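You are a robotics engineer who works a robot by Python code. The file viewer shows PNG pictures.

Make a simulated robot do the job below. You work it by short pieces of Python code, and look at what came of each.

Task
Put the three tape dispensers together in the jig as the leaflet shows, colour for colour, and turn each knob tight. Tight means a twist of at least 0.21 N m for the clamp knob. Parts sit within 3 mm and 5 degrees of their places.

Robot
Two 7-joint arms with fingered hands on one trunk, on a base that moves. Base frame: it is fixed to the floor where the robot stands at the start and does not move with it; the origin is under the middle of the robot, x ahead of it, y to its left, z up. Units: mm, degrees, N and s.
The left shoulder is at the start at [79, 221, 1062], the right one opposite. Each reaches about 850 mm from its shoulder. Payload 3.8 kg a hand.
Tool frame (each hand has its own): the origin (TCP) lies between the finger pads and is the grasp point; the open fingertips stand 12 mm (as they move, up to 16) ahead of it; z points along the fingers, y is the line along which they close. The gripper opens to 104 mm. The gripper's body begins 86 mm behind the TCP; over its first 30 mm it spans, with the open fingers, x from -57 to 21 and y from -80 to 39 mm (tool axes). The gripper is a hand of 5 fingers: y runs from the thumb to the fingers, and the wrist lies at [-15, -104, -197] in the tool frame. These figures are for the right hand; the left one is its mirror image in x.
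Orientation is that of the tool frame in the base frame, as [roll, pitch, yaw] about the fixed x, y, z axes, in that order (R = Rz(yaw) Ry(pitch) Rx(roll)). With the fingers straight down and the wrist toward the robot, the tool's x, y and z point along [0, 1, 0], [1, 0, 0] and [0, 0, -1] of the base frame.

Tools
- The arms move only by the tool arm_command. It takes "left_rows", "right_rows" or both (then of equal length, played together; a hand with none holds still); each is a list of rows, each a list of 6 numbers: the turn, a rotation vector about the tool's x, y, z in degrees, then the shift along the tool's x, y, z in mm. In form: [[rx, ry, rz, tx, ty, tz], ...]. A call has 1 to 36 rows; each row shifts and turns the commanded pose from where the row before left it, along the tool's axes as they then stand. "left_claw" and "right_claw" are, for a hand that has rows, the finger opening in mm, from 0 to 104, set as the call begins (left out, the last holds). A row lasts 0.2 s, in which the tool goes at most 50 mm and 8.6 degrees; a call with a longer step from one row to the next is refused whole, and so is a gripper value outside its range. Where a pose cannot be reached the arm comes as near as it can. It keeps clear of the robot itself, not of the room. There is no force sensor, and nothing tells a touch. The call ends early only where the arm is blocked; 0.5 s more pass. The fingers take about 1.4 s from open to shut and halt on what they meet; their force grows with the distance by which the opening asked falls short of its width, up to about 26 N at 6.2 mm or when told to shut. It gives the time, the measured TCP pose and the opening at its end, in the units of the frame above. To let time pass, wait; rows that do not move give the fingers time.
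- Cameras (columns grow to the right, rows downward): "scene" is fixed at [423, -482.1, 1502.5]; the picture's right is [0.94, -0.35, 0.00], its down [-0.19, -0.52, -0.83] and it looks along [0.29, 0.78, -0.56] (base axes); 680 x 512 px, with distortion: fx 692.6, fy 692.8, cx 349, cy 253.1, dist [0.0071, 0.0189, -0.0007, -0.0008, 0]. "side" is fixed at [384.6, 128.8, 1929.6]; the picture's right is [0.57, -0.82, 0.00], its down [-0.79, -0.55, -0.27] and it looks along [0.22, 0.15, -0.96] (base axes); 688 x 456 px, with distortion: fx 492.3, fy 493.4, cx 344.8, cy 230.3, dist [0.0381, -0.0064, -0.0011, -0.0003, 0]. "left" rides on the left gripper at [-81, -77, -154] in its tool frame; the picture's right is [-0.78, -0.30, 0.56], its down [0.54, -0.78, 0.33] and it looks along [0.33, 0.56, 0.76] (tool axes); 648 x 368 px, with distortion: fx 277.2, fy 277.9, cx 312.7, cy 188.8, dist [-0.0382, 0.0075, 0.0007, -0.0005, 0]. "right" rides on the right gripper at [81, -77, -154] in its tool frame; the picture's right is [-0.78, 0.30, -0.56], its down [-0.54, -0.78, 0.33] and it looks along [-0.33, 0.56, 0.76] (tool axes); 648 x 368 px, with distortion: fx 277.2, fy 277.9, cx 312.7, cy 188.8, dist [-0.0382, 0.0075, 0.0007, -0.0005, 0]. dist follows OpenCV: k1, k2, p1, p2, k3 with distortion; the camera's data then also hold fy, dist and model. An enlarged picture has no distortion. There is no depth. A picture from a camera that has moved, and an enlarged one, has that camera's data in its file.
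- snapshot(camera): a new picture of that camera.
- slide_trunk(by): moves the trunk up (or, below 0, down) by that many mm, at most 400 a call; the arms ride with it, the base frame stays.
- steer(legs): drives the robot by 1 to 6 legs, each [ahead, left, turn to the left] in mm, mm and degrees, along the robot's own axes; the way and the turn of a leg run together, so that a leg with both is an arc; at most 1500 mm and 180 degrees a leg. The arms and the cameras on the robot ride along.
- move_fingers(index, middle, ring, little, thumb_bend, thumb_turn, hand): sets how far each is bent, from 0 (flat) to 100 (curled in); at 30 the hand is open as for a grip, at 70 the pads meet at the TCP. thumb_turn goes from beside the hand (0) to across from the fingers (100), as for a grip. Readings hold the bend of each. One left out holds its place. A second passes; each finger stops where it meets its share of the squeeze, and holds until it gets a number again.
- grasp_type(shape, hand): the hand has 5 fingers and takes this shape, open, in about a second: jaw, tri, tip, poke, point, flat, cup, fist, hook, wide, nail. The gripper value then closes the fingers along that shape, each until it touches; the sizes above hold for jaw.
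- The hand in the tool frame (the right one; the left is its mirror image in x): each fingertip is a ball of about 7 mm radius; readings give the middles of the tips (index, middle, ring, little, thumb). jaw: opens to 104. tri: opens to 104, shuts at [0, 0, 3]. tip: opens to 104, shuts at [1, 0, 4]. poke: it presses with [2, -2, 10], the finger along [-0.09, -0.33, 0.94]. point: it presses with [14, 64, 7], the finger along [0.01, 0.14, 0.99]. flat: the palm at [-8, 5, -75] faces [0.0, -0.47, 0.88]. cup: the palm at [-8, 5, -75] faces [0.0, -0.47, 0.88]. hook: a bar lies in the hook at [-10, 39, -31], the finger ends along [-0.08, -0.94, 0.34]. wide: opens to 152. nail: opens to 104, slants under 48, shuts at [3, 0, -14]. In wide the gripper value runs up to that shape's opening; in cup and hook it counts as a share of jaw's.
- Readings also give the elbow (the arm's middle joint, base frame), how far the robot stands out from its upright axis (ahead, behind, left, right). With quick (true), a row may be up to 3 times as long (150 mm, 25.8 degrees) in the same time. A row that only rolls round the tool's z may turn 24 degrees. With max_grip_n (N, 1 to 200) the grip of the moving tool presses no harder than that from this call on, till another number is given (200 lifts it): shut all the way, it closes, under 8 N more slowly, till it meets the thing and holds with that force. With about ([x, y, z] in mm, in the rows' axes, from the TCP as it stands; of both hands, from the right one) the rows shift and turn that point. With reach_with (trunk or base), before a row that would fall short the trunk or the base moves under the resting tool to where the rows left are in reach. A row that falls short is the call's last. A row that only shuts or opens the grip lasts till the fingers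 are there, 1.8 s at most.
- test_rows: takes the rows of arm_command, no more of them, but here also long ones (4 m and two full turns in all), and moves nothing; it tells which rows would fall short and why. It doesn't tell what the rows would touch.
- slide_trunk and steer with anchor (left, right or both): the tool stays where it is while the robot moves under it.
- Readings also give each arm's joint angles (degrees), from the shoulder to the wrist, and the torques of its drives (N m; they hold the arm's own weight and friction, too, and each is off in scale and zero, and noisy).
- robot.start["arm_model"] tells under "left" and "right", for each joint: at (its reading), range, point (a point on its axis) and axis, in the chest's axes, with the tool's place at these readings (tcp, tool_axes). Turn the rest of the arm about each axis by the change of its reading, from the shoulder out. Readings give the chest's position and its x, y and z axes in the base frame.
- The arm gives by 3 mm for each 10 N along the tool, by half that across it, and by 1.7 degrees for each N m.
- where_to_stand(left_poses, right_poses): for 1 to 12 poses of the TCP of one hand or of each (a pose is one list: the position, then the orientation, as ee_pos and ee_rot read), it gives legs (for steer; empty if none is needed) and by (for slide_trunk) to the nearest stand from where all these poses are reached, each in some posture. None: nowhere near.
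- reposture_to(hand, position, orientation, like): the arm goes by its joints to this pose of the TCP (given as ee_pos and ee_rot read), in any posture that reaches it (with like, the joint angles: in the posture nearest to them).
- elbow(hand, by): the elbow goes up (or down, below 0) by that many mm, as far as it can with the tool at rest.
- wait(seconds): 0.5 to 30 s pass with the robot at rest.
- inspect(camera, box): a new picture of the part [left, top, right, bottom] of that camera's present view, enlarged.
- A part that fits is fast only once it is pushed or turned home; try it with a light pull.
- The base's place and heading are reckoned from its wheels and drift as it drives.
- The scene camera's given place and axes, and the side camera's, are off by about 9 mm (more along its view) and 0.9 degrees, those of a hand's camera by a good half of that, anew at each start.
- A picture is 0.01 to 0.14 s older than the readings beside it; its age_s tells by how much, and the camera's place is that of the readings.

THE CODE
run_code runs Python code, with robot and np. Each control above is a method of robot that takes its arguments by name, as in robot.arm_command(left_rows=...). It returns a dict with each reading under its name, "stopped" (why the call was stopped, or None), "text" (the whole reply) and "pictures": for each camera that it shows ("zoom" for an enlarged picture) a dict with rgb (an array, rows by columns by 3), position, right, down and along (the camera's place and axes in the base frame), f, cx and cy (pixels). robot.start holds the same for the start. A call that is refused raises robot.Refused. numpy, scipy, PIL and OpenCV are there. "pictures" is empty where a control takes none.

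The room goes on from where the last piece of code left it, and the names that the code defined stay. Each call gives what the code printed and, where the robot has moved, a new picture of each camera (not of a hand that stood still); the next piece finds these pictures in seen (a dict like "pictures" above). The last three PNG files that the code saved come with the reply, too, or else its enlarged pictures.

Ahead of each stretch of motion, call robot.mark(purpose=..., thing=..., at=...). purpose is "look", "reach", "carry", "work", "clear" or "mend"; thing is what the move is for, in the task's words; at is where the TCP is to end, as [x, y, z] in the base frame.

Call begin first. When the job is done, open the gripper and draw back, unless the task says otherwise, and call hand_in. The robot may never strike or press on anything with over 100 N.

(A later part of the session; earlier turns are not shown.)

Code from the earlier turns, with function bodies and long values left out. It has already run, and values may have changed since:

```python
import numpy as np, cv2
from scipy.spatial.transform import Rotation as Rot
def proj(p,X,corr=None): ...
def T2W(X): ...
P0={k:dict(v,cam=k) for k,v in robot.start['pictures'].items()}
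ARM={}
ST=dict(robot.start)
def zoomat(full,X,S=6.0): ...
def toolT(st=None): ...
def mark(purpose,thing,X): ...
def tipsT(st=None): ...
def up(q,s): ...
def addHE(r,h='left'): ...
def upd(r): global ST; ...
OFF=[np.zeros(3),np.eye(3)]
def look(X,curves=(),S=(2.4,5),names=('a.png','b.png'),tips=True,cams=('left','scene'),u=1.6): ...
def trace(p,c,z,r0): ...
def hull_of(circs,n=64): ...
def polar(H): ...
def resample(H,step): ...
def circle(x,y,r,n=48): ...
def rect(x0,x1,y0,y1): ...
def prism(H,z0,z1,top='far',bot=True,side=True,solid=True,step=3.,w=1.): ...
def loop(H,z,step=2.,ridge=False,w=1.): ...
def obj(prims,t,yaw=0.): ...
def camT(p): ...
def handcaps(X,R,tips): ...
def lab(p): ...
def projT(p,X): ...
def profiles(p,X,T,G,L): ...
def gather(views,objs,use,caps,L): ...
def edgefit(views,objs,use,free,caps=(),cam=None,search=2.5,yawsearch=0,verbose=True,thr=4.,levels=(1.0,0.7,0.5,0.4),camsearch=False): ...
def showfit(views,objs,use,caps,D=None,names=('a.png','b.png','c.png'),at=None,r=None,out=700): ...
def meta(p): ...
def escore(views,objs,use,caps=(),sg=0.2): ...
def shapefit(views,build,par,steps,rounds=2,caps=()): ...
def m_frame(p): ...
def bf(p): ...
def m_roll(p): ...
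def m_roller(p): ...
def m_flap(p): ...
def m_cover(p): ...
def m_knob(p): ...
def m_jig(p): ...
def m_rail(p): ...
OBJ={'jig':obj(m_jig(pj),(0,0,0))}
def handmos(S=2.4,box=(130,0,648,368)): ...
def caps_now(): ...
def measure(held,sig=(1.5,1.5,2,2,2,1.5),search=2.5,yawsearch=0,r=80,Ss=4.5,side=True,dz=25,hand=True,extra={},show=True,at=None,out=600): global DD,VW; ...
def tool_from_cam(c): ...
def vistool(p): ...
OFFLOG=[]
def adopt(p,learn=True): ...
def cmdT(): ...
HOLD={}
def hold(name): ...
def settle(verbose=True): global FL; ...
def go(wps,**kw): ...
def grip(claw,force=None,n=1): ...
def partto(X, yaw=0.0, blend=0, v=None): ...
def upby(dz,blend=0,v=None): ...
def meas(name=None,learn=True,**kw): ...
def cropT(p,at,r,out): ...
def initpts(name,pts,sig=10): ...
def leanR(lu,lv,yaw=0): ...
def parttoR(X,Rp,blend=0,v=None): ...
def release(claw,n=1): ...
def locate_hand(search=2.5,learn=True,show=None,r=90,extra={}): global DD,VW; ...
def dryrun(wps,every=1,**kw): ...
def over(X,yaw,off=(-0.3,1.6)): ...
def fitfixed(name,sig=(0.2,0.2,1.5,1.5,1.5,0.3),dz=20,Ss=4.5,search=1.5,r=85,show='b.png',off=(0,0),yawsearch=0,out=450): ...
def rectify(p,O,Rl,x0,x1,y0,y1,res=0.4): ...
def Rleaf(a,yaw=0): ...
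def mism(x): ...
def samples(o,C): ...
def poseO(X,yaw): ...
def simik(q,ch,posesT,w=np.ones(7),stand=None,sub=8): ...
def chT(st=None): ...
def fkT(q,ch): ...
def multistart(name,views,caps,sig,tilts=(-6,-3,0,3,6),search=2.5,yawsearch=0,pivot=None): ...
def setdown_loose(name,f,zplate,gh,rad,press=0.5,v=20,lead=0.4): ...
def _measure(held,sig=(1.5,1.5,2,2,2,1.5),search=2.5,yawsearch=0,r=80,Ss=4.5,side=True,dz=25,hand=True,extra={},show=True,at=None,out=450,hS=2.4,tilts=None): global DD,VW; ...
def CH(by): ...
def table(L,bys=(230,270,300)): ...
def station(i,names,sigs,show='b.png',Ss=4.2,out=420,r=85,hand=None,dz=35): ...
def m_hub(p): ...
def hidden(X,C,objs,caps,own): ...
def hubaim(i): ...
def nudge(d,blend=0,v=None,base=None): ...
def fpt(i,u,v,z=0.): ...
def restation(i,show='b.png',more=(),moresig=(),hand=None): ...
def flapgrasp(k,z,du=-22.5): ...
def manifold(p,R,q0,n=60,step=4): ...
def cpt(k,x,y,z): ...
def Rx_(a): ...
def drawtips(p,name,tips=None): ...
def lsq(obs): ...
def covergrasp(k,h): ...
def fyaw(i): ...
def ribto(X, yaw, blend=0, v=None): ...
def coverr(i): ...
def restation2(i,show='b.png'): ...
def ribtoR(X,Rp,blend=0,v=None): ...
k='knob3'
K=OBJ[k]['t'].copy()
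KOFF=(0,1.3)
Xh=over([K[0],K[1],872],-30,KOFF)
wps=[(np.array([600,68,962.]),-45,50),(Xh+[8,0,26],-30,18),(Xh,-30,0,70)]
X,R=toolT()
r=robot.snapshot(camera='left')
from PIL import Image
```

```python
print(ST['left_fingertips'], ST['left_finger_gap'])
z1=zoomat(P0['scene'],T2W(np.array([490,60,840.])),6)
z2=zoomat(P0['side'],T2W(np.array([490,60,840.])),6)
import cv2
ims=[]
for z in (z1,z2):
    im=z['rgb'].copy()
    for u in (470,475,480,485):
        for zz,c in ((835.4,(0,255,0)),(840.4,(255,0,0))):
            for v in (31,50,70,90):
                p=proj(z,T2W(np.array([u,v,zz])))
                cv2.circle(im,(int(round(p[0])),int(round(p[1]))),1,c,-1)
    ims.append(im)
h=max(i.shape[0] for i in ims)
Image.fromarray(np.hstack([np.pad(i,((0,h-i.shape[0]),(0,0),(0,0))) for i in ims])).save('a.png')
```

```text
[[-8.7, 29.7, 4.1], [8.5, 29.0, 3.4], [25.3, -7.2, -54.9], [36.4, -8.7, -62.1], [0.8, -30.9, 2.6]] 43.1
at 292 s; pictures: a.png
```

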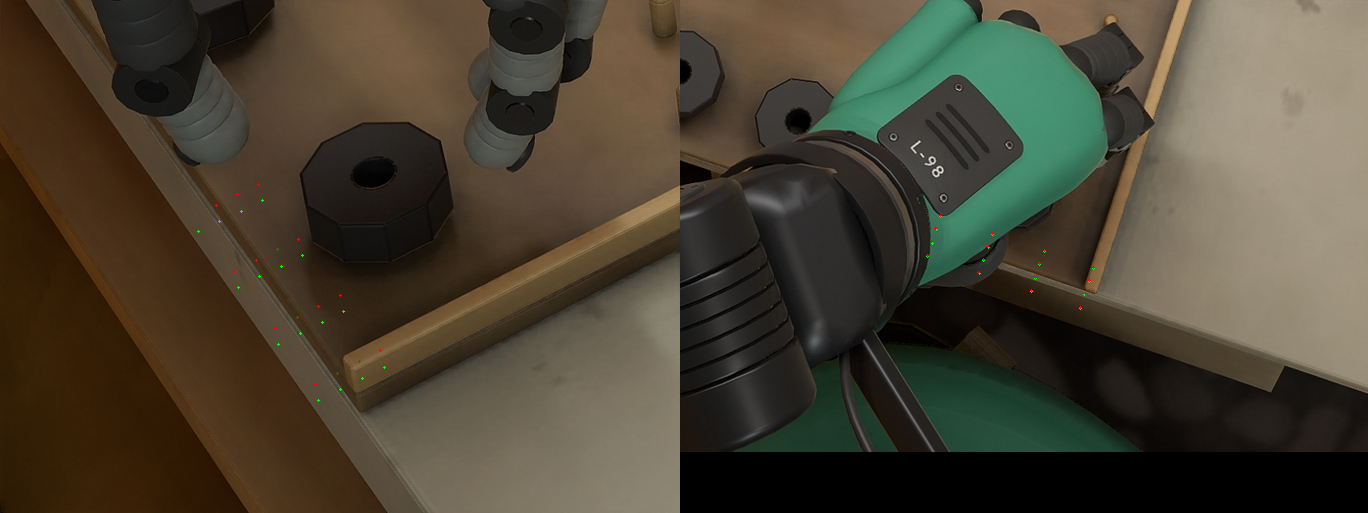

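```python
K=OBJ[k]['t']
mark('reach','clamp knob',over([K[0],K[1],851.5],-30,KOFF))
go([(over([K[0],K[1],851.5],-30,KOFF),-30,0,60)],claw=40)
meas(k,r=50,dz=12,Ss=6)
X,R=toolT(); print(X, R.T@(OBJ[k]['t']-X), ST['left_fingertips'])
```

```text
rows 3 t 293.4 meas-cmd [-3.53  0.79  0.23] [ 0.03 -0.1  -0.19] gap 39.7 q [-38.9, 24.9, -14.7, 124.7, -6.4, -45.6, 25.4] elbow [89.2, 409.3, 1134.0]
   elbowT [ 204.  364. 1133.]
   expected tool [501.81  67.91 851.5 ] yaw -30.00 | camera data - exp [-0.9   1.68 -1.79] reading - exp [ 2.8   1.68 -0.71]
fit: inliers 735 of 890 rms 0.19; left/knob3 101 of 107; scene/knob3 108 of 112
   knob3 t [502.81  67.33 836.31] yaw 0.32 lean [ 0.92 -0.16] moved [ 0.23  0.9   0.57 -0.13  0.07 -0.05] sd [0.57 0.55 0.9  0.17 0.23 0.23]
   cam [ 0.    0.01  0.02 -0.02 -0.1   0.07] sd [0.04 0.03 0.03 0.14 0.25 0.18]
vision tool [500.49  69.19 851.48] yaw -29.92 tilt [0.22 0.02] off [-7.37 -0.75  0.93] [ 0.06 -0.08 -0.  ]
[500.49  69.19 851.48] [-0.49  2.89 15.18] [[-8.6, 27.2, 3.6], [8.9, 26.5, 4.2], [25.3, -7.2, -54.9], [36.4, -8.7, -62.1], [0.4, -27.7, 3.0]]
at 293 s; pictures: scene, left, side, a.png
```

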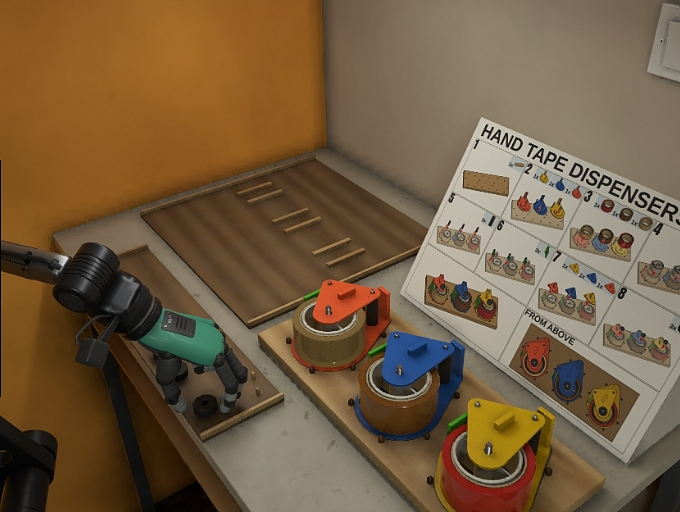

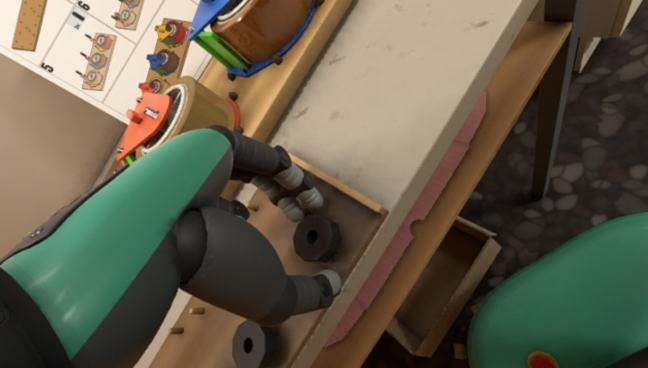

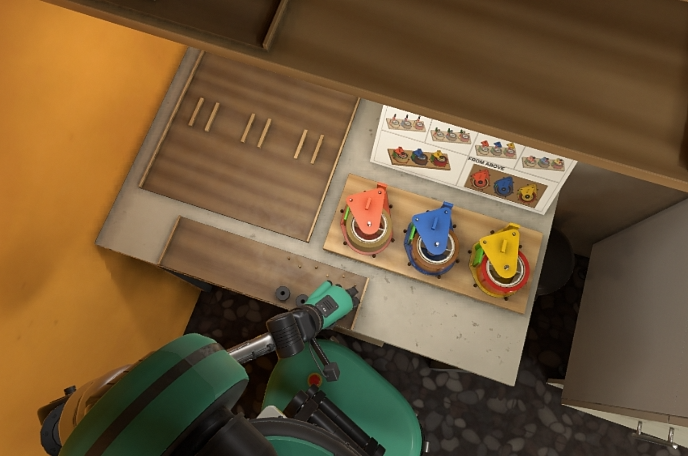

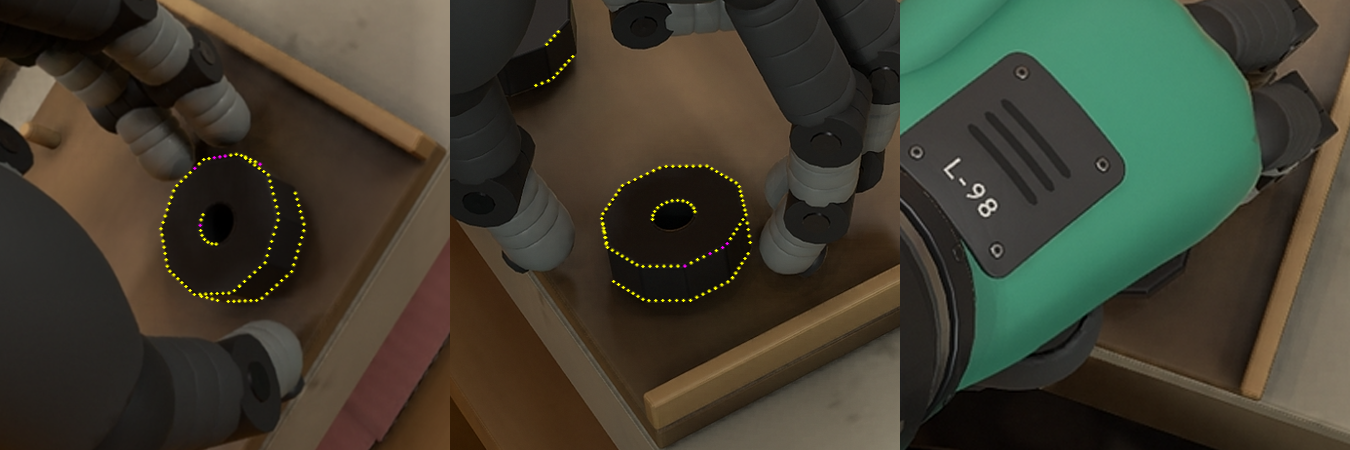

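```python
grip(21,12)
meas(k,r=50,dz=12,Ss=6)
hold(k); print(HOLD['R'])
```

```text
gap 26.9 tips [[-8.5, 19.9, 3.6], [8.6, 20.4, 3.9]] [0.2, -19.8, 2.3] t 294.7
   expected tool [500.49  69.19 851.48] yaw -29.92 | camera data - exp [ 0.54  0.39 -1.9 ] reading - exp [ 4.19  0.27 -0.8 ]
fit: inliers 673 of 830 rms 0.20; left/knob3 69 of 71; scene/knob3 71 of 74
   knob3 t [502.73  68.04 836.99] yaw 0.59 lean [ 1.27 -0.57] moved [ 0.42  0.34  0.26 -0.08  0.71  0.68] sd [0.62 0.7  1.19 0.23 0.28 0.29]
   cam [ 0.    0.01  0.02  0.   -0.09  0.07] sd [0.04 0.03 0.03 0.15 0.25 0.18]
vision tool [500.65  69.15 851.38] yaw -29.93 tilt [ 0.26 -0.01] off [-7.21 -0.74  0.83] [ 0.05 -0.13 -0.01]
in hand [ 0.05  2.3  14.4 ]
[[ 0.51  0.86  0.  ]
 [ 0.86 -0.51  0.03]
 [ 0.03 -0.01 -1.  ]]
at 295 s; pictures: scene, left, side, a.png
```

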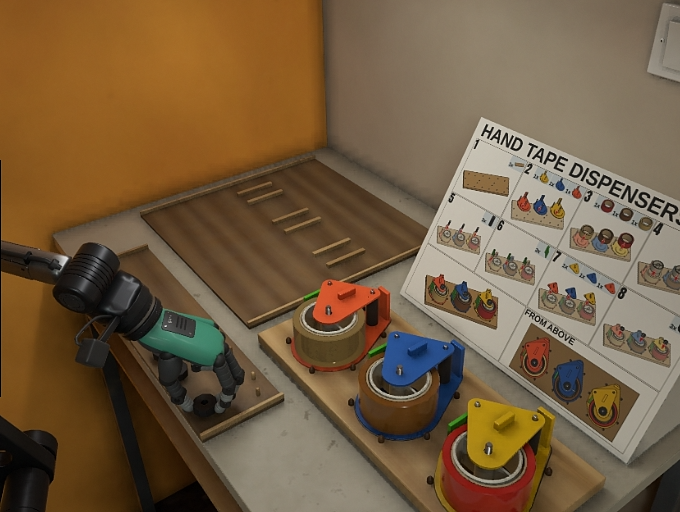

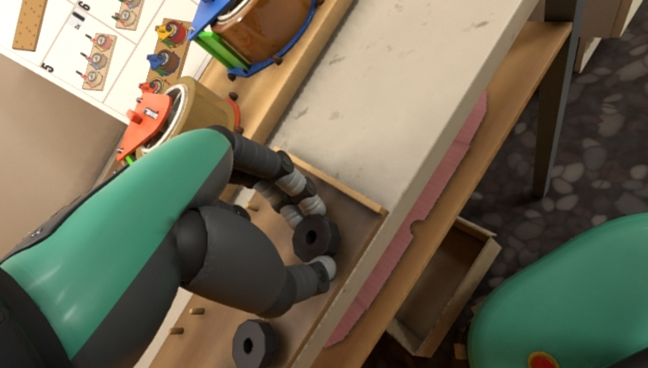

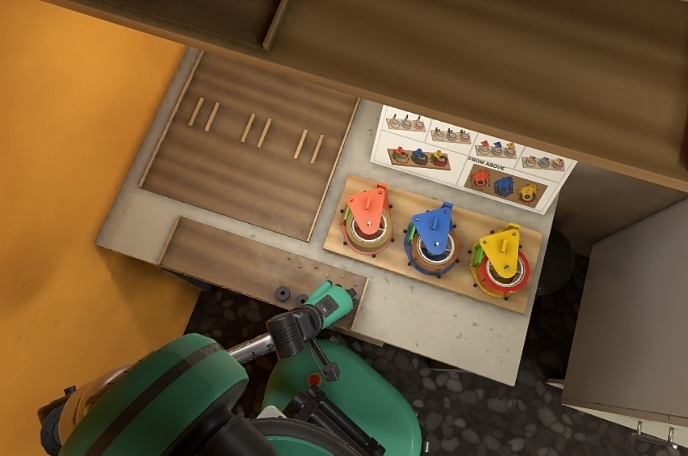

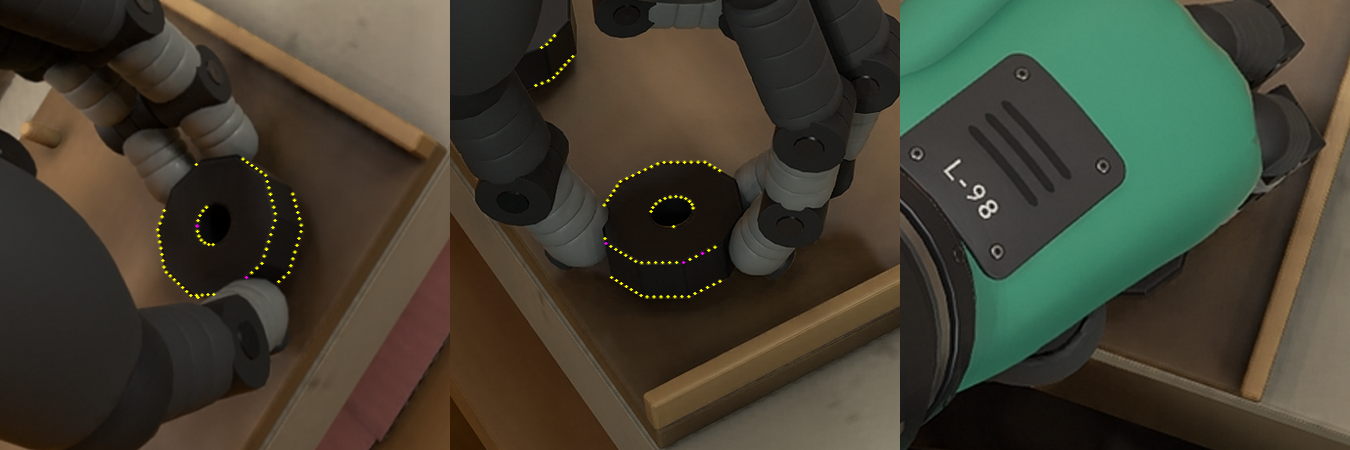

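```python
S3=fpt(3,0,0,919.3); print(S3, fyaw(3))
for y0 in (10,0,-5):
    w=[upby(22,10,80),(np.array([560,-20,925.]),-25,40,None),(np.array([660,-200,955.]),y0,30,None),(over([S3[0],S3[1],941],y0,(0,2.3)),y0,0,None)]
    for y1 in (-90,-105,-120,-135):
        print(y0,y1,end=' '); dryrun(w+[(over([S3[0],S3[1],930],yy,(0,2.3)),yy) for yy in np.linspace(y0,y1,8)])
```

```text
[ 696.57 -237.73  919.3 ] 1.3013168633633496
10 -90 every row is in reach
10 -105 every row is in reach
10 -120 left hand would fall short: row 12 (row 12: the arm is stretched; short by 2.0 mm and 6.0 degrees; the last pose is in reach with the trunk moved by -150.0 mm; with reach_with the robot looks for a place from which the rows are in reach)
10 -135 left hand would fall short: row 12 (row 12: the arm is stretched; short by 3.0 mm and 21.0 degrees; the last pose is in reach with the trunk moved by -100.0 mm; with reach_with the robot looks for a place from which the rows are in reach)
0 -90 every row is in reach
0 -105 every row is in reach
0 -120 left hand would fall short: row 12 (row 12: the arm is stretched; short by 2.0 mm and 6.0 degrees; the last pose is in reach with the trunk moved by -150.0 mm; with reach_with the robot looks for a place from which the rows are in reach)
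0 -135 left hand would fall short: row 12 (row 12: the arm is stretched; short by 3.0 mm and 20.0 degrees; the last pose is in reach with the trunk moved by -100.0 mm; with reach_with the robot looks for a place from which the rows are in reach)
-5 -90 every row is in reach
-5 -105 every row is in reach
-5 -120 left hand would fall short: row 12 (row 12: the arm is stretched; short by 1.0 mm and 6.0 degrees; the last pose is in reach with the trunk moved by -150.0 mm; with reach_with the robot looks for a place from which the rows are in reach)
-5 -135 left hand would fall short: row 12 (row 12: the arm is stretched; short by 2.0 mm and 21.0 degrees; the last pose is in reach with the trunk moved by -100.0 mm; with reach_with the robot looks for a place from which the rows are in reach)
at 295 s; pictures: scene, side
```

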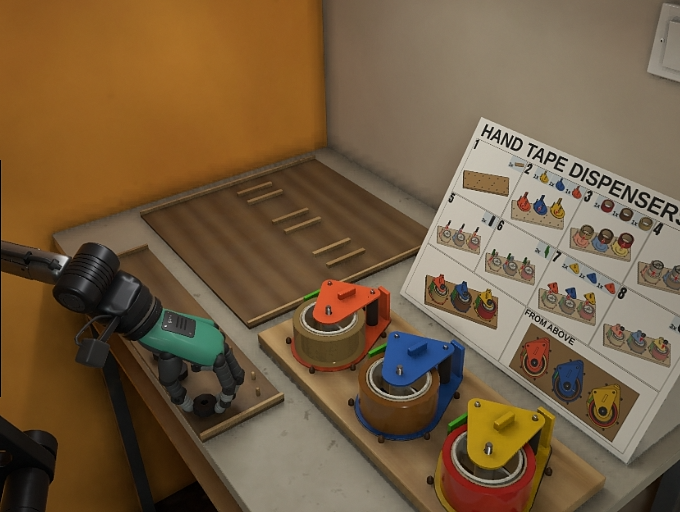

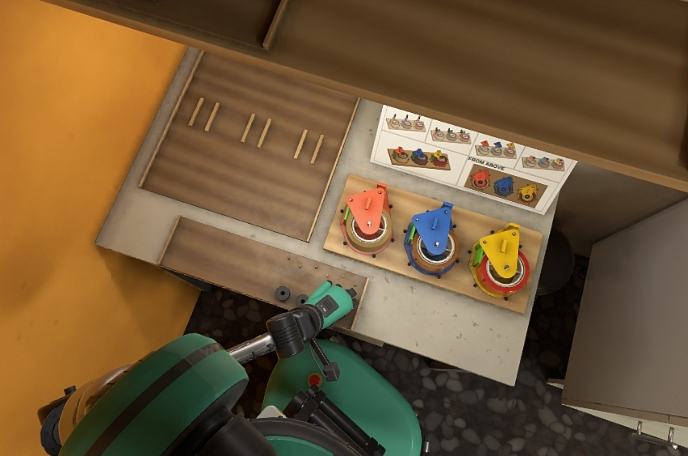

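```python
OFF[0]=np.array([-5.0,0.6,-1.0])
y0=5
tgt=over([S3[0],S3[1],942],y0,(0,2.3))
mark('carry','clamp knob',over([S3[0],S3[1],930],y0,(0,2.3)))
go([upby(24,10,30),(np.array([560,-20,925.]),-25,40,None),(np.array([665,-205,960.]),y0,25,None),(tgt,y0,0,25)])
meas(k,r=50,dz=12,Ss=6)
print(OBJ[k]['t']-S3)
```

```text
rows 12 t 297.6 meas-cmd [-5.01 -1.   -1.81] [ 0.35  0.2  -0.42] gap 25.9 q [42.9, -7.0, -53.7, 58.3, -6.3, -82.3, 77.1] elbow [422.1, 200.0, 1162.2]
   elbowT [ 465.   70. 1161.]
   expected tool [ 694.28 -237.93  942.  ] yaw 5.00 | camera data - exp [-3.1  -1.11 -0.32] reading - exp [-0.46 -1.53 -0.81]
fit: inliers 1282 of 1488 rms 0.16; left/knob3 72 of 84; scene/knob3 56 of 56
   knob3 t [ 694.78 -240.06  927.98] yaw 35.54 lean [ 1.85 -0.17] moved [ 0.57  0.26  0.   -1.78 -2.38  0.38] sd [0.64 0.95 1.17 0.39 0.39 0.54]
   cam [ 0.03  0.02  0.02  0.12 -0.15  0.03] sd [0.04 0.03 0.02 0.13 0.16 0.19]
vision tool [ 692.73 -240.13  942.08] yaw 4.77 tilt [-0.11  0.37] off [-5.86 -1.95 -0.92] [ 0.38  0.08 -0.24]
in hand [-0.19  2.07 14.1 ]
[-1.79 -2.33  8.68]
at 298 s; pictures: scene, left, side, a.png
```

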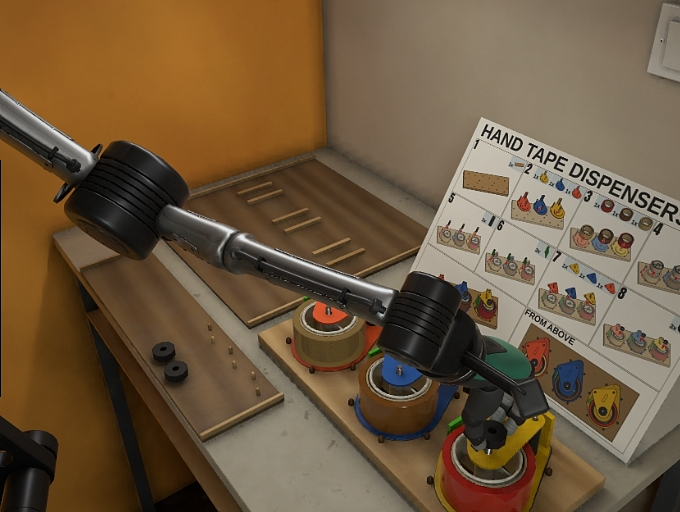

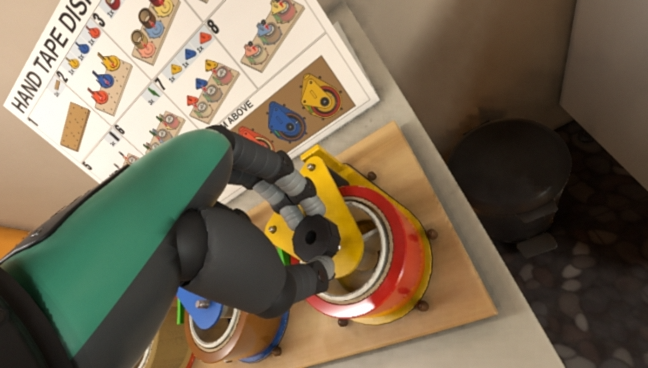

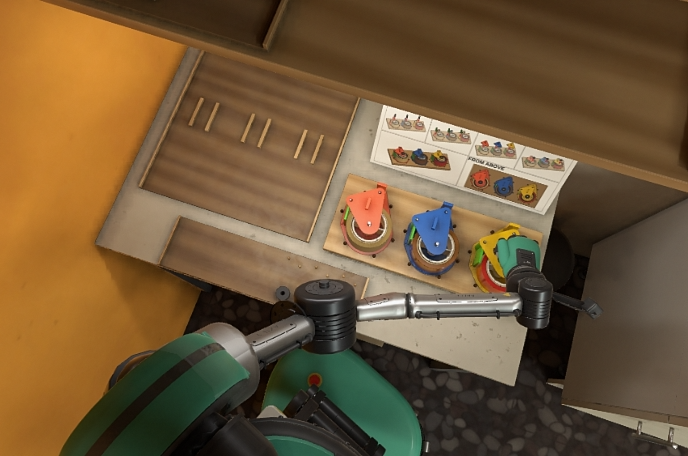

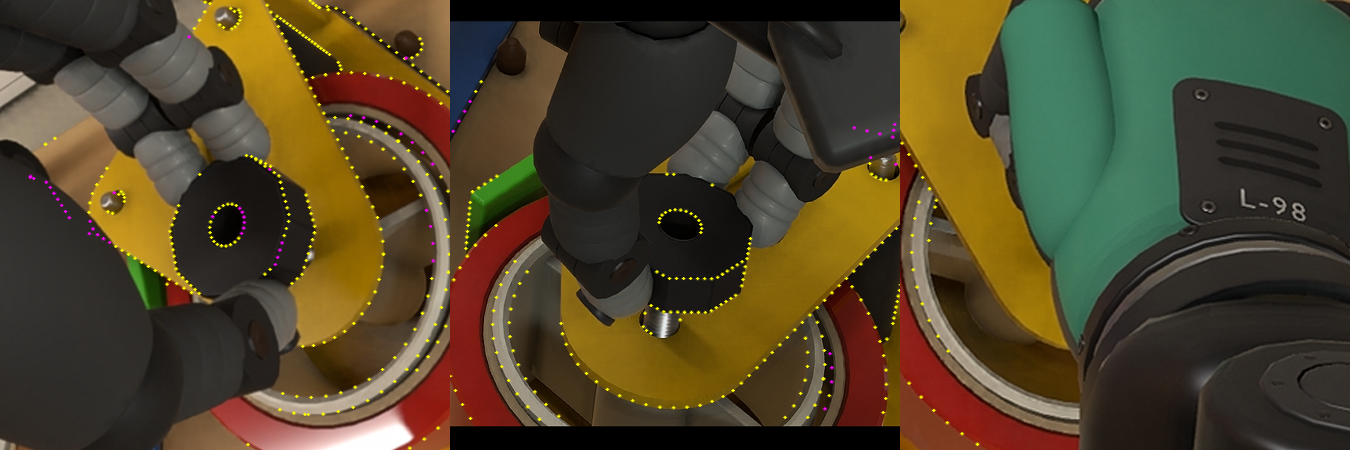

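```python
o=OBJ[k]; X,R=cmdT()
Rn=Rot.from_rotvec(np.radians([0,-1.0,0])).as_matrix()@R
goal=np.array([S3[0]-0.3,S3[1]-0.6,923.5])
go([(goal-Rn@HOLD['t'],Rn,0,10)])
meas(k,r=50,dz=12,Ss=6)
print(OBJ[k]['t']-S3)
```

```text
rows 1 t 298.2 meas-cmd [-3.71 -0.31  0.7 ] [ 0.16 -0.2  -0.32] gap 25.9 q [43.2, -6.0, -55.8, 58.7, -5.7, -81.6, 78.9] elbow [424.5, 204.9, 1159.7]
   elbowT [ 468.   74. 1159.]
   expected tool [ 693.97 -238.4   937.56] yaw 4.77 | camera data - exp [0.03 0.8  0.54] reading - exp [2.53 0.97 1.62]
fit: inliers 1220 of 1401 rms 0.17; left/knob3 77 of 86; scene/knob3 47 of 47
   knob3 t [ 696.37 -238.75  924.79] yaw 35.35 lean [1.28 0.1 ] moved [-0.27  0.42 -0.18  0.1  -0.42  1.29] sd [0.69 1.04 1.18 0.39 0.4  0.55]
   cam [ 0.01  0.    0.    0.03 -0.03  0.  ] sd [0.04 0.04 0.02 0.13 0.16 0.2 ]
vision tool [ 694.19 -238.76  938.85] yaw 4.72 tilt [1.06 0.08] off [-5.55 -2.23  0.37] [ 0.14 -0.17 -0.29]
in hand [-0.17  1.92 14.09]
[-0.2  -1.02  5.49]
at 298 s; pictures: scene, left, side, a.png
```

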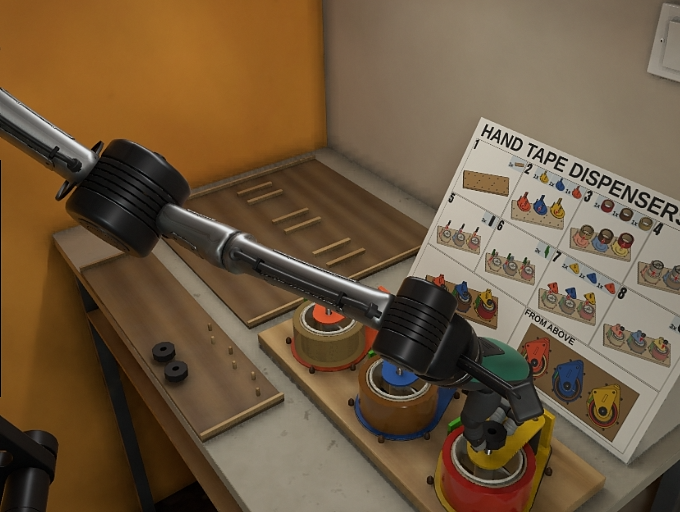

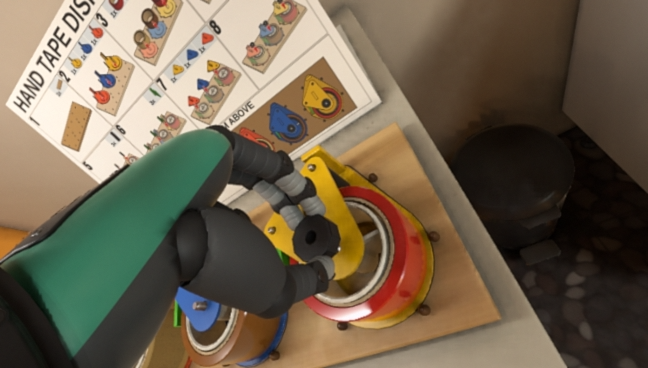

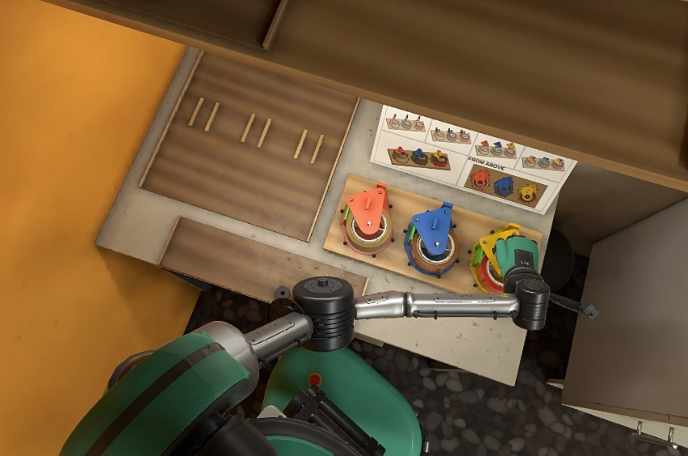

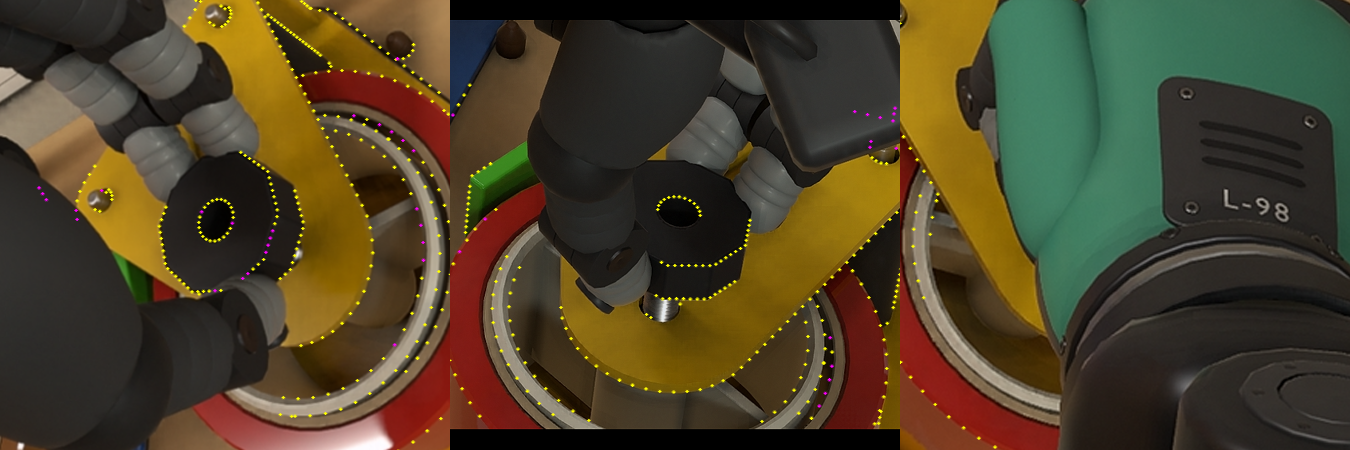

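```python
go([nudge([0,0.6,-2.5],1,4),nudge([0,0.6,-8.0],0,3)])
meas(k,r=50,dz=12,Ss=6)
print(OBJ[k]['t']-S3, ST['left_joint torques'])
```

```text
rows 3 t 299.2 meas-cmd [-4.64 -1.88 -1.3 ] [ 0.16 -0.2  -0.32] gap 25.9 q [45.6, -4.6, -61.3, 57.3, -0.9, -80.5, 82.3] elbow [433.7, 210.3, 1164.2]
   elbowT [ 479.   76. 1163.]
   expected tool [ 694.19 -238.16  930.85] yaw 4.72 | camera data - exp [-1.32  0.99 -0.87] reading - exp [ 0.97  0.08 -1.66]
fit: inliers 1182 of 1368 rms 0.17; left/knob3 64 of 72; scene/knob3 45 of 47
   knob3 t [ 696.12 -238.38  916.64] yaw 35.46 lean [ 1.42 -0.35] moved [ 0.45  0.14  0.1  -0.25 -0.23 -0.15] sd [0.66 0.95 1.2  0.39 0.39 0.57]
   cam [ 0.02  0.01  0.01  0.05 -0.09 -0.  ] sd [0.04 0.04 0.02 0.13 0.16 0.2 ]
vision tool [ 694.16 -238.19  930.22] yaw 4.71 tilt [1.06 0.08] off [-5.57 -2.27 -0.26] [ 0.14 -0.17 -0.3 ]
in hand [-0.35  1.69 13.61]
[-0.45 -0.66 -2.66] [13.83, -3.63, 3.84, 5.37, -0.77, -0.06, 0.07]
at 299 s; pictures: scene, left, side, a.png
```

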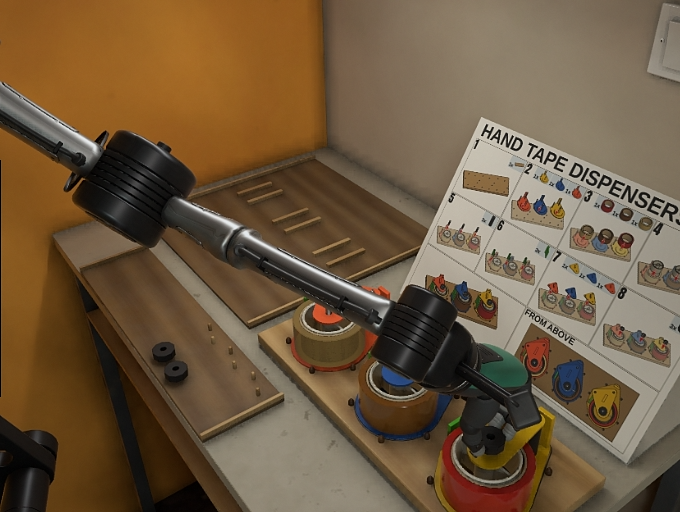

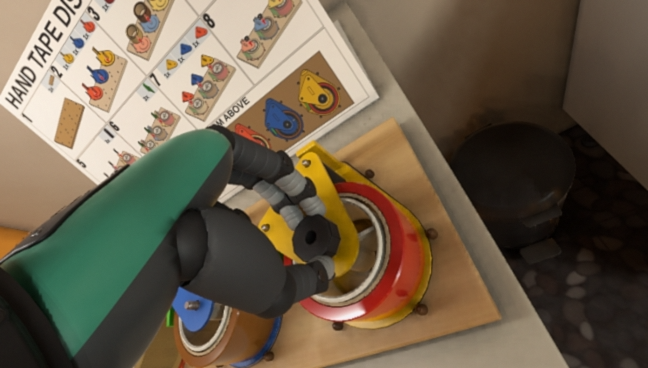

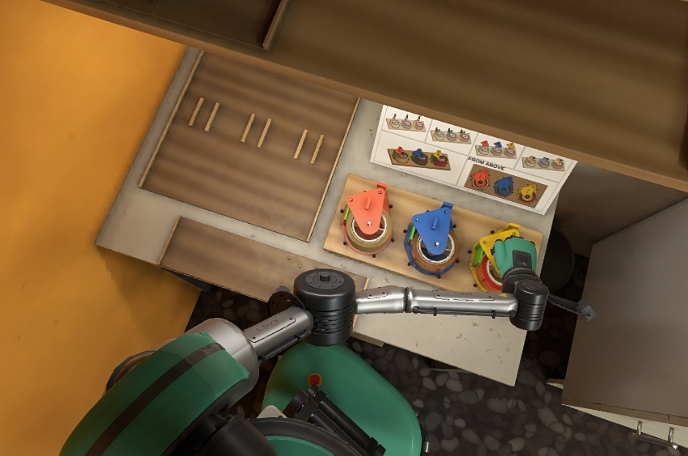

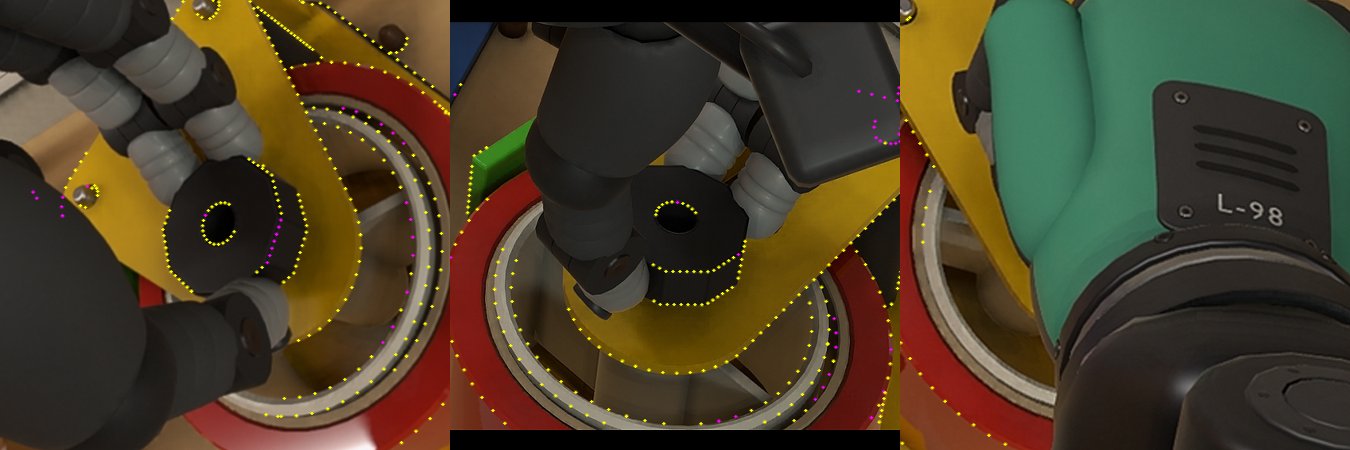

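```python
go([nudge([0.2,0.3,-4.0],0,2.5)])
meas(k,r=50,dz=12,Ss=6)
print(OBJ[k]['t']-S3, ST['left_joint torques'])
```

```text
rows 2 t 299.9 meas-cmd [-4.45 -0.83 -0.4 ] [ 0.16 -0.2  -0.32] gap 26.0 q [47.2, -3.8, -64.7, 56.4, 2.1, -79.8, 84.3] elbow [436.4, 211.8, 1172.2]
   elbowT [ 482.   77. 1171.]
   expected tool [ 694.36 -237.89  926.22] yaw 4.71 | camera data - exp [-0.4   1.32 -0.37] reading - exp [ 1.48  1.07 -0.13]
fit: inliers 1214 of 1378 rms 0.19; left/knob3 71 of 78; scene/knob3 42 of 45
   knob3 t [ 696.13 -237.81  912.91] yaw 35.20 lean [1.62 0.22] moved [-0.58  0.2  -0.25 -0.19  0.28  0.27] sd [0.71 0.97 1.2  0.41 0.42 0.58]
   cam [ 0.02  0.    0.    0.02 -0.05 -0.04] sd [0.04 0.04 0.02 0.13 0.16 0.2 ]
vision tool [ 694.46 -237.56  926.35] yaw 4.73 tilt [1.12 0.17] off [-5.57 -1.93 -0.13] [ 0.25 -0.2  -0.28]
in hand [-0.4   1.38 13.47]
[-0.44 -0.08 -6.39] [14.02, -3.32, 4.42, 4.97, -0.7, -0.13, -0.03]
at 300 s; pictures: scene, left, side, a.png
```

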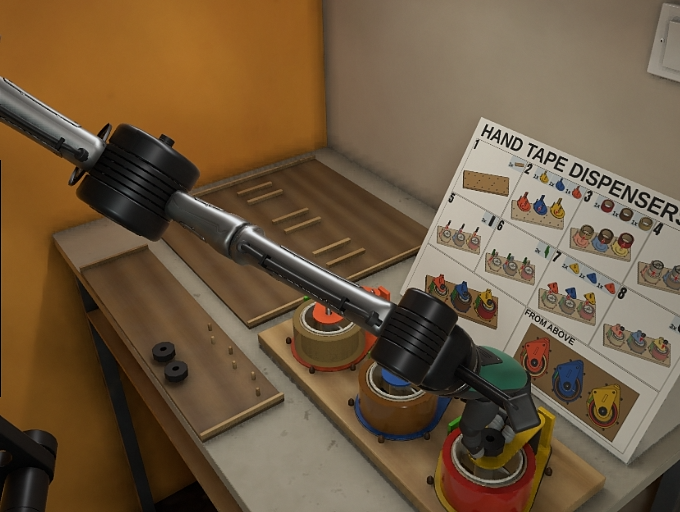

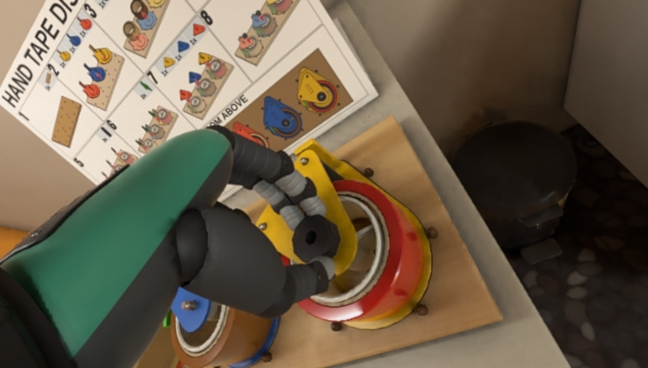

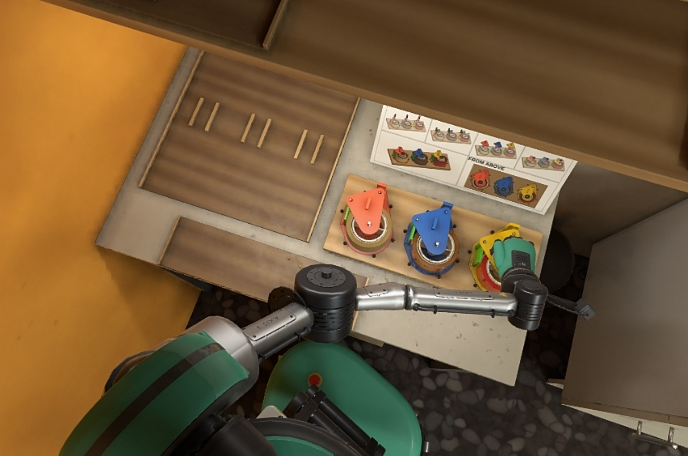

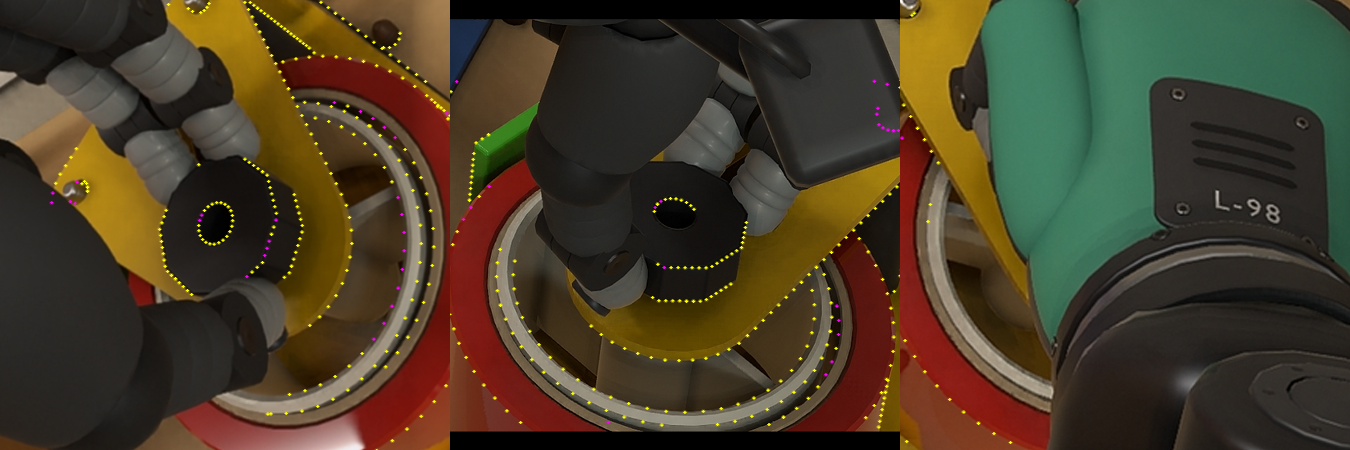

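```python
go([nudge([0.2,0.0,-3.2],0,2.5)])
meas(k,r=50,dz=12,Ss=6)
print(OBJ[k]['t']-S3, ST['left_joint torques'])
```

```text
rows 2 t 300.5 meas-cmd [-4.64 -1.18  2.3 ] [ 0.2  -0.29 -0.22] gap 26.0 q [49.4, -3.2, -68.6, 56.0, 5.8, -79.5, 86.5] elbow [441.5, 212.9, 1178.3]
   elbowT [ 487.   77. 1177.]
   expected tool [ 694.66 -237.56  923.15] yaw 4.73 | camera data - exp [-0.88 -0.45  1.7 ] reading - exp [1.1  0.45 2.43]
fit: inliers 1233 of 1397 rms 0.18; left/knob3 77 of 89; scene/knob3 46 of 49
   knob3 t [ 696.37 -237.43  912.23] yaw 35.12 lean [ 1.84 -0.13] moved [ 0.35  0.22 -0.09  0.04  0.38  2.52] sd [0.72 0.97 1.18 0.4  0.43 0.59]
   cam [ 0.02  0.01  0.01  0.05 -0.06 -0.02] sd [0.04 0.04 0.02 0.13 0.16 0.2 ]
vision tool [ 694.43 -237.81  925.77] yaw 4.80 tilt [1.22 0.12] off [-5.71 -2.23  2.49] [ 0.23 -0.31 -0.21]
in hand [ 0.21  1.67 13.58]
[-0.2   0.3  -7.07] [12.68, -3.82, 3.53, 3.66, -0.15, 0.16, 0.06]
at 301 s; pictures: scene, side, a.png
```

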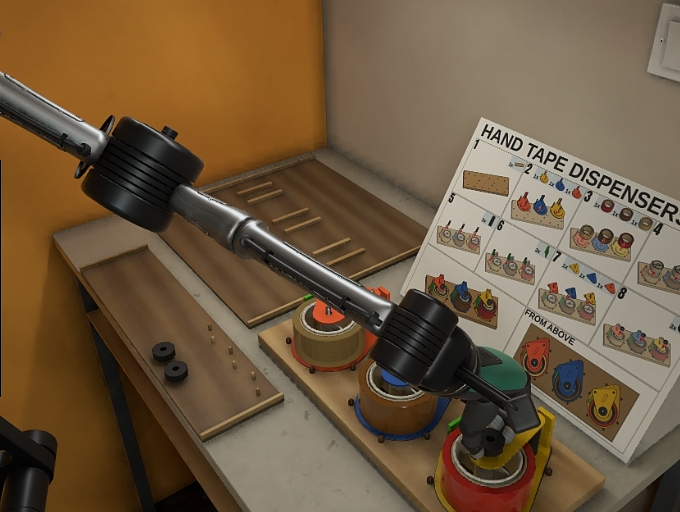

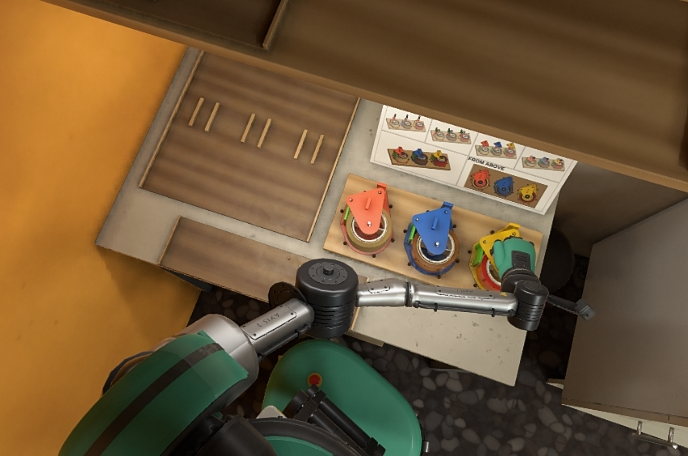

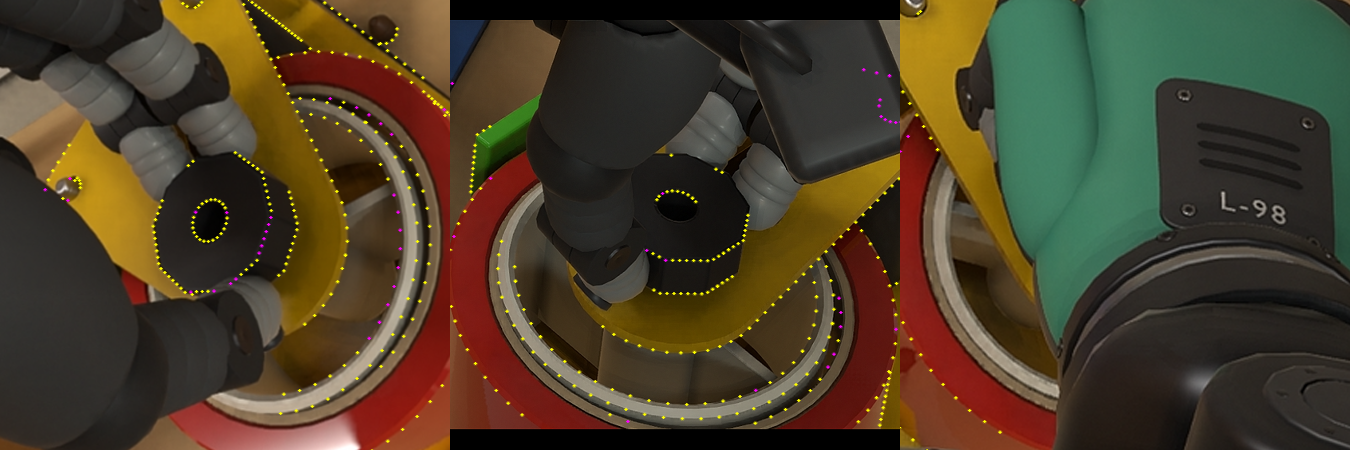

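```python
print(ARM['left']['rng'])
for e in OFFLOG:
    if e[0][0]>640 and e[0][1]<-150: print(np.round(e[0],0),round(e[1],0),np.round(e[2],1),np.round(e[3],2))
print(ST["left joints allow a turn about the tool's z of"])
print(ST['text'][:1500])
```

```text
[[ -66.  170.]
 [ -23.  147.]
 [-147.  147.]
 [   2.  144.]
 [-164.  164.]
 [-115.  115.]
 [-172.  172.]]
[ 693. -239.  912.] 7.0 [-3.6 -3.4 -0.1] [-0.31 -0.01 -0.31]
[ 694. -236.  895.] 12.0 [-4.1 -0.2 -1. ] [-0.1   0.4  -0.19]
[ 694. -238.  896.] 12.0 [-2.5 -0.2 -0.1] [ 0.01  0.38 -0.14]
[ 693. -236.  913.] -60.0 [-1.1  0.5 -0.1] [ 0.1   0.08 -0.24]
[ 693. -236.  897.] -60.0 [-1.6  0.7  0.9] [ 0.11  0.03 -0.32]
[ 693. -236.  898.] -60.0 [-1.8  1.   1.2] [ 0.08  0.16 -0.21]
[ 696. -235.  965.] -79.0 [-1.8  1.6 -1.3] [ 0.1   0.37 -0.04]
[ 696. -237.  947.] -80.0 [-1.1  1.2 -2. ] [0.19 0.3  0.  ]
[ 695. -236.  937.] -80.0 [-1.7  1.4 -2.4] [ 0.11  0.26 -0.02]
[ 696. -237.  915.] -80.0 [-1.5  1.1 -1.1] [0.21 0.21 0.05]
[ 773. -236.  965.] -45.0 [-0.9  1.2 -2.2] [0.05 0.22 0.1 ]
[ 771. -236.  963.] -45.0 [-2.1  0.3 -1.9] [-0.06  0.1  -0.26]
[ 771. -235.  956.] -45.0 [-2.7  0.6 -1.5] [-0.09  0.05 -0.26]
[ 772. -235.  915.] -45.0 [-2.8  0.7 -1.2] [-0.08  0.03 -0.24]
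[ 772. -236.  914.] -45.0 [-2.8  0.4 -1.6] [-0.09  0.07 -0.31]
[ 714. -182.  967.] -89.0 [-2.9  0.7 -0.4] [-0.23  0.35 -0.41]
[ 714. -182.  967.] -89.0 [-2.8  0.8 -0.5] [-0.27  0.4  -0.42]
[ 714. -183.  962.] -81.0 [-2.5  1.1 -1.3] [-0.07  0.21 -0.12]
[ 713. -182.  955.] -82.0 [-2.9  1.6 -1.2] [-0.08  0.1  -0.31]
[ 714. -182.  932.] -84.0 [-2.7  1.1 -1. ] [ 0.05  0.11 -0.1 ]
[ 713. -183.  913.] -84.0 [-3.5  0.1 -1.7] [-0.01  0.31 -0.33]
[ 712. -183.  914.] -84.0 [-4.2 -0.3 -0.7] [ 0.06  0.32 -0.63]
[ 714. -182.  913.] -88.0 [-2.7  0.6 -1.1] [-0.09  0.11 -0.35]
[ 714. -182.  913.] -88.0 [-2.7  0.4 -1. ] [-0.13  0.06 -0.37]
[ 737. -221.  939.] -83.0 [-3.1 -0.7 -2.3] [-0.15 -0.06 -0.05]
[ 738. -220.  938.] -86.0 [-2.6 -0.  -1.7] [-0.21  0.05 -0.27]
[ 738. -220.  930.] -86.0 [-2.3  0.5 -1. ] [-0.21  0.01 -0.24]
[ 737. -220.  923.] -85.0 [-2.6  0.6 -2.1] [-0.22  0.38 -0.17]
[ 737. -220.  922.] -85.0 [-2.4  0.3 -1.1] [-0.24  0.28 -0.2 ]
[ 693. -240.  942.] 5.0 [-5.9 -2.  -0.9] [ 0.38  0.08 -0.24]
[ 694. -239.  939.] 5.0 [-5.6 -2.2  0.4] [ 0.14 -0.17 -0.29]
[ 694. -238.  930.] 5.0 [-5.6 -2.3 -0.3] [ 0.14 -0.17 -0.3 ]
[ 694. -238.  926.] 5.0 [-5.6 -1.9 -0.1] [ 0.25 -0.2  -0.28]
[ 694. -238.  926.] 5.0 [-5.7 -2.2  2.5] [ 0.23 -0.31 -0.21]
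[110.0, -20.0]
time_s: 0.0
left_ee_pos: [314.8, 402.6, 1146.0]
left_ee_rot: [-180.0, 0.1, 90.0]
left_finger_gap: 103.9
left_shape: jaw
left_bend: [30.0, 30.0, 30.0, 30.0, 30.0, 97.0]
left_fingertips: [[-6.0, 58.8, 2.6], [10.6, 59.1, 4.5], [27.3, 60.2, 0.4], [42.8, 56.0, -18.9], [0.7, -58.6, 1.9]]
left_joint angles: [-15.8, 83.6, 94.4, 118.8, 101.7, -115.2, 24.8]
left_joint torques: [2.87, 9.93, 4.29, -1.78, -0.36, 0.63, 0.05]
left_elbow: [76.4, 513.6, 1058.9]
right_ee_pos: [426.4, 60.6, 1125.2]
right_ee_rot: [180.0, 0.0, 90.0]
right_finger_gap: 103.5
right_shape: jaw
right_bend: [30.0, 30.0, 30.0, 30.0, 30.0, 97.0]
right_fingertips: [[6.6, 57.8, 3.2], [-11.2, 59.2, 4.2], [-27.8, 59.1, -0.2], [-43.4, 56.3, -19.3], [-0.5, -59.1, 2.1]]
right_joint angles: [126.3, 11.3, -65.3, 99.9, -101.5, 113.3, -96.9]
right_joint torques: [12.9, 1.03, 6.74, -1.85, -0.46, -0.14, 0.06]
right_elbow: [345.8, -255.4, 1183.7]
trunk travel left (down, up): [-150.0, 307.0]
robot x, y, heading: [1.8, 1.6, 0.1]
stands out: [502.0, 326.0, 577.0, 315.0]
chest position: [39.5, -0.4, 1071.1]
chest axes: [[0.97, 0.0, -0.2433], [0.0, 1.0, -0.0001], [0.2433, 0.0001, 0.97]]
at 301 s; pictures: none, as the robot has not moved
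```

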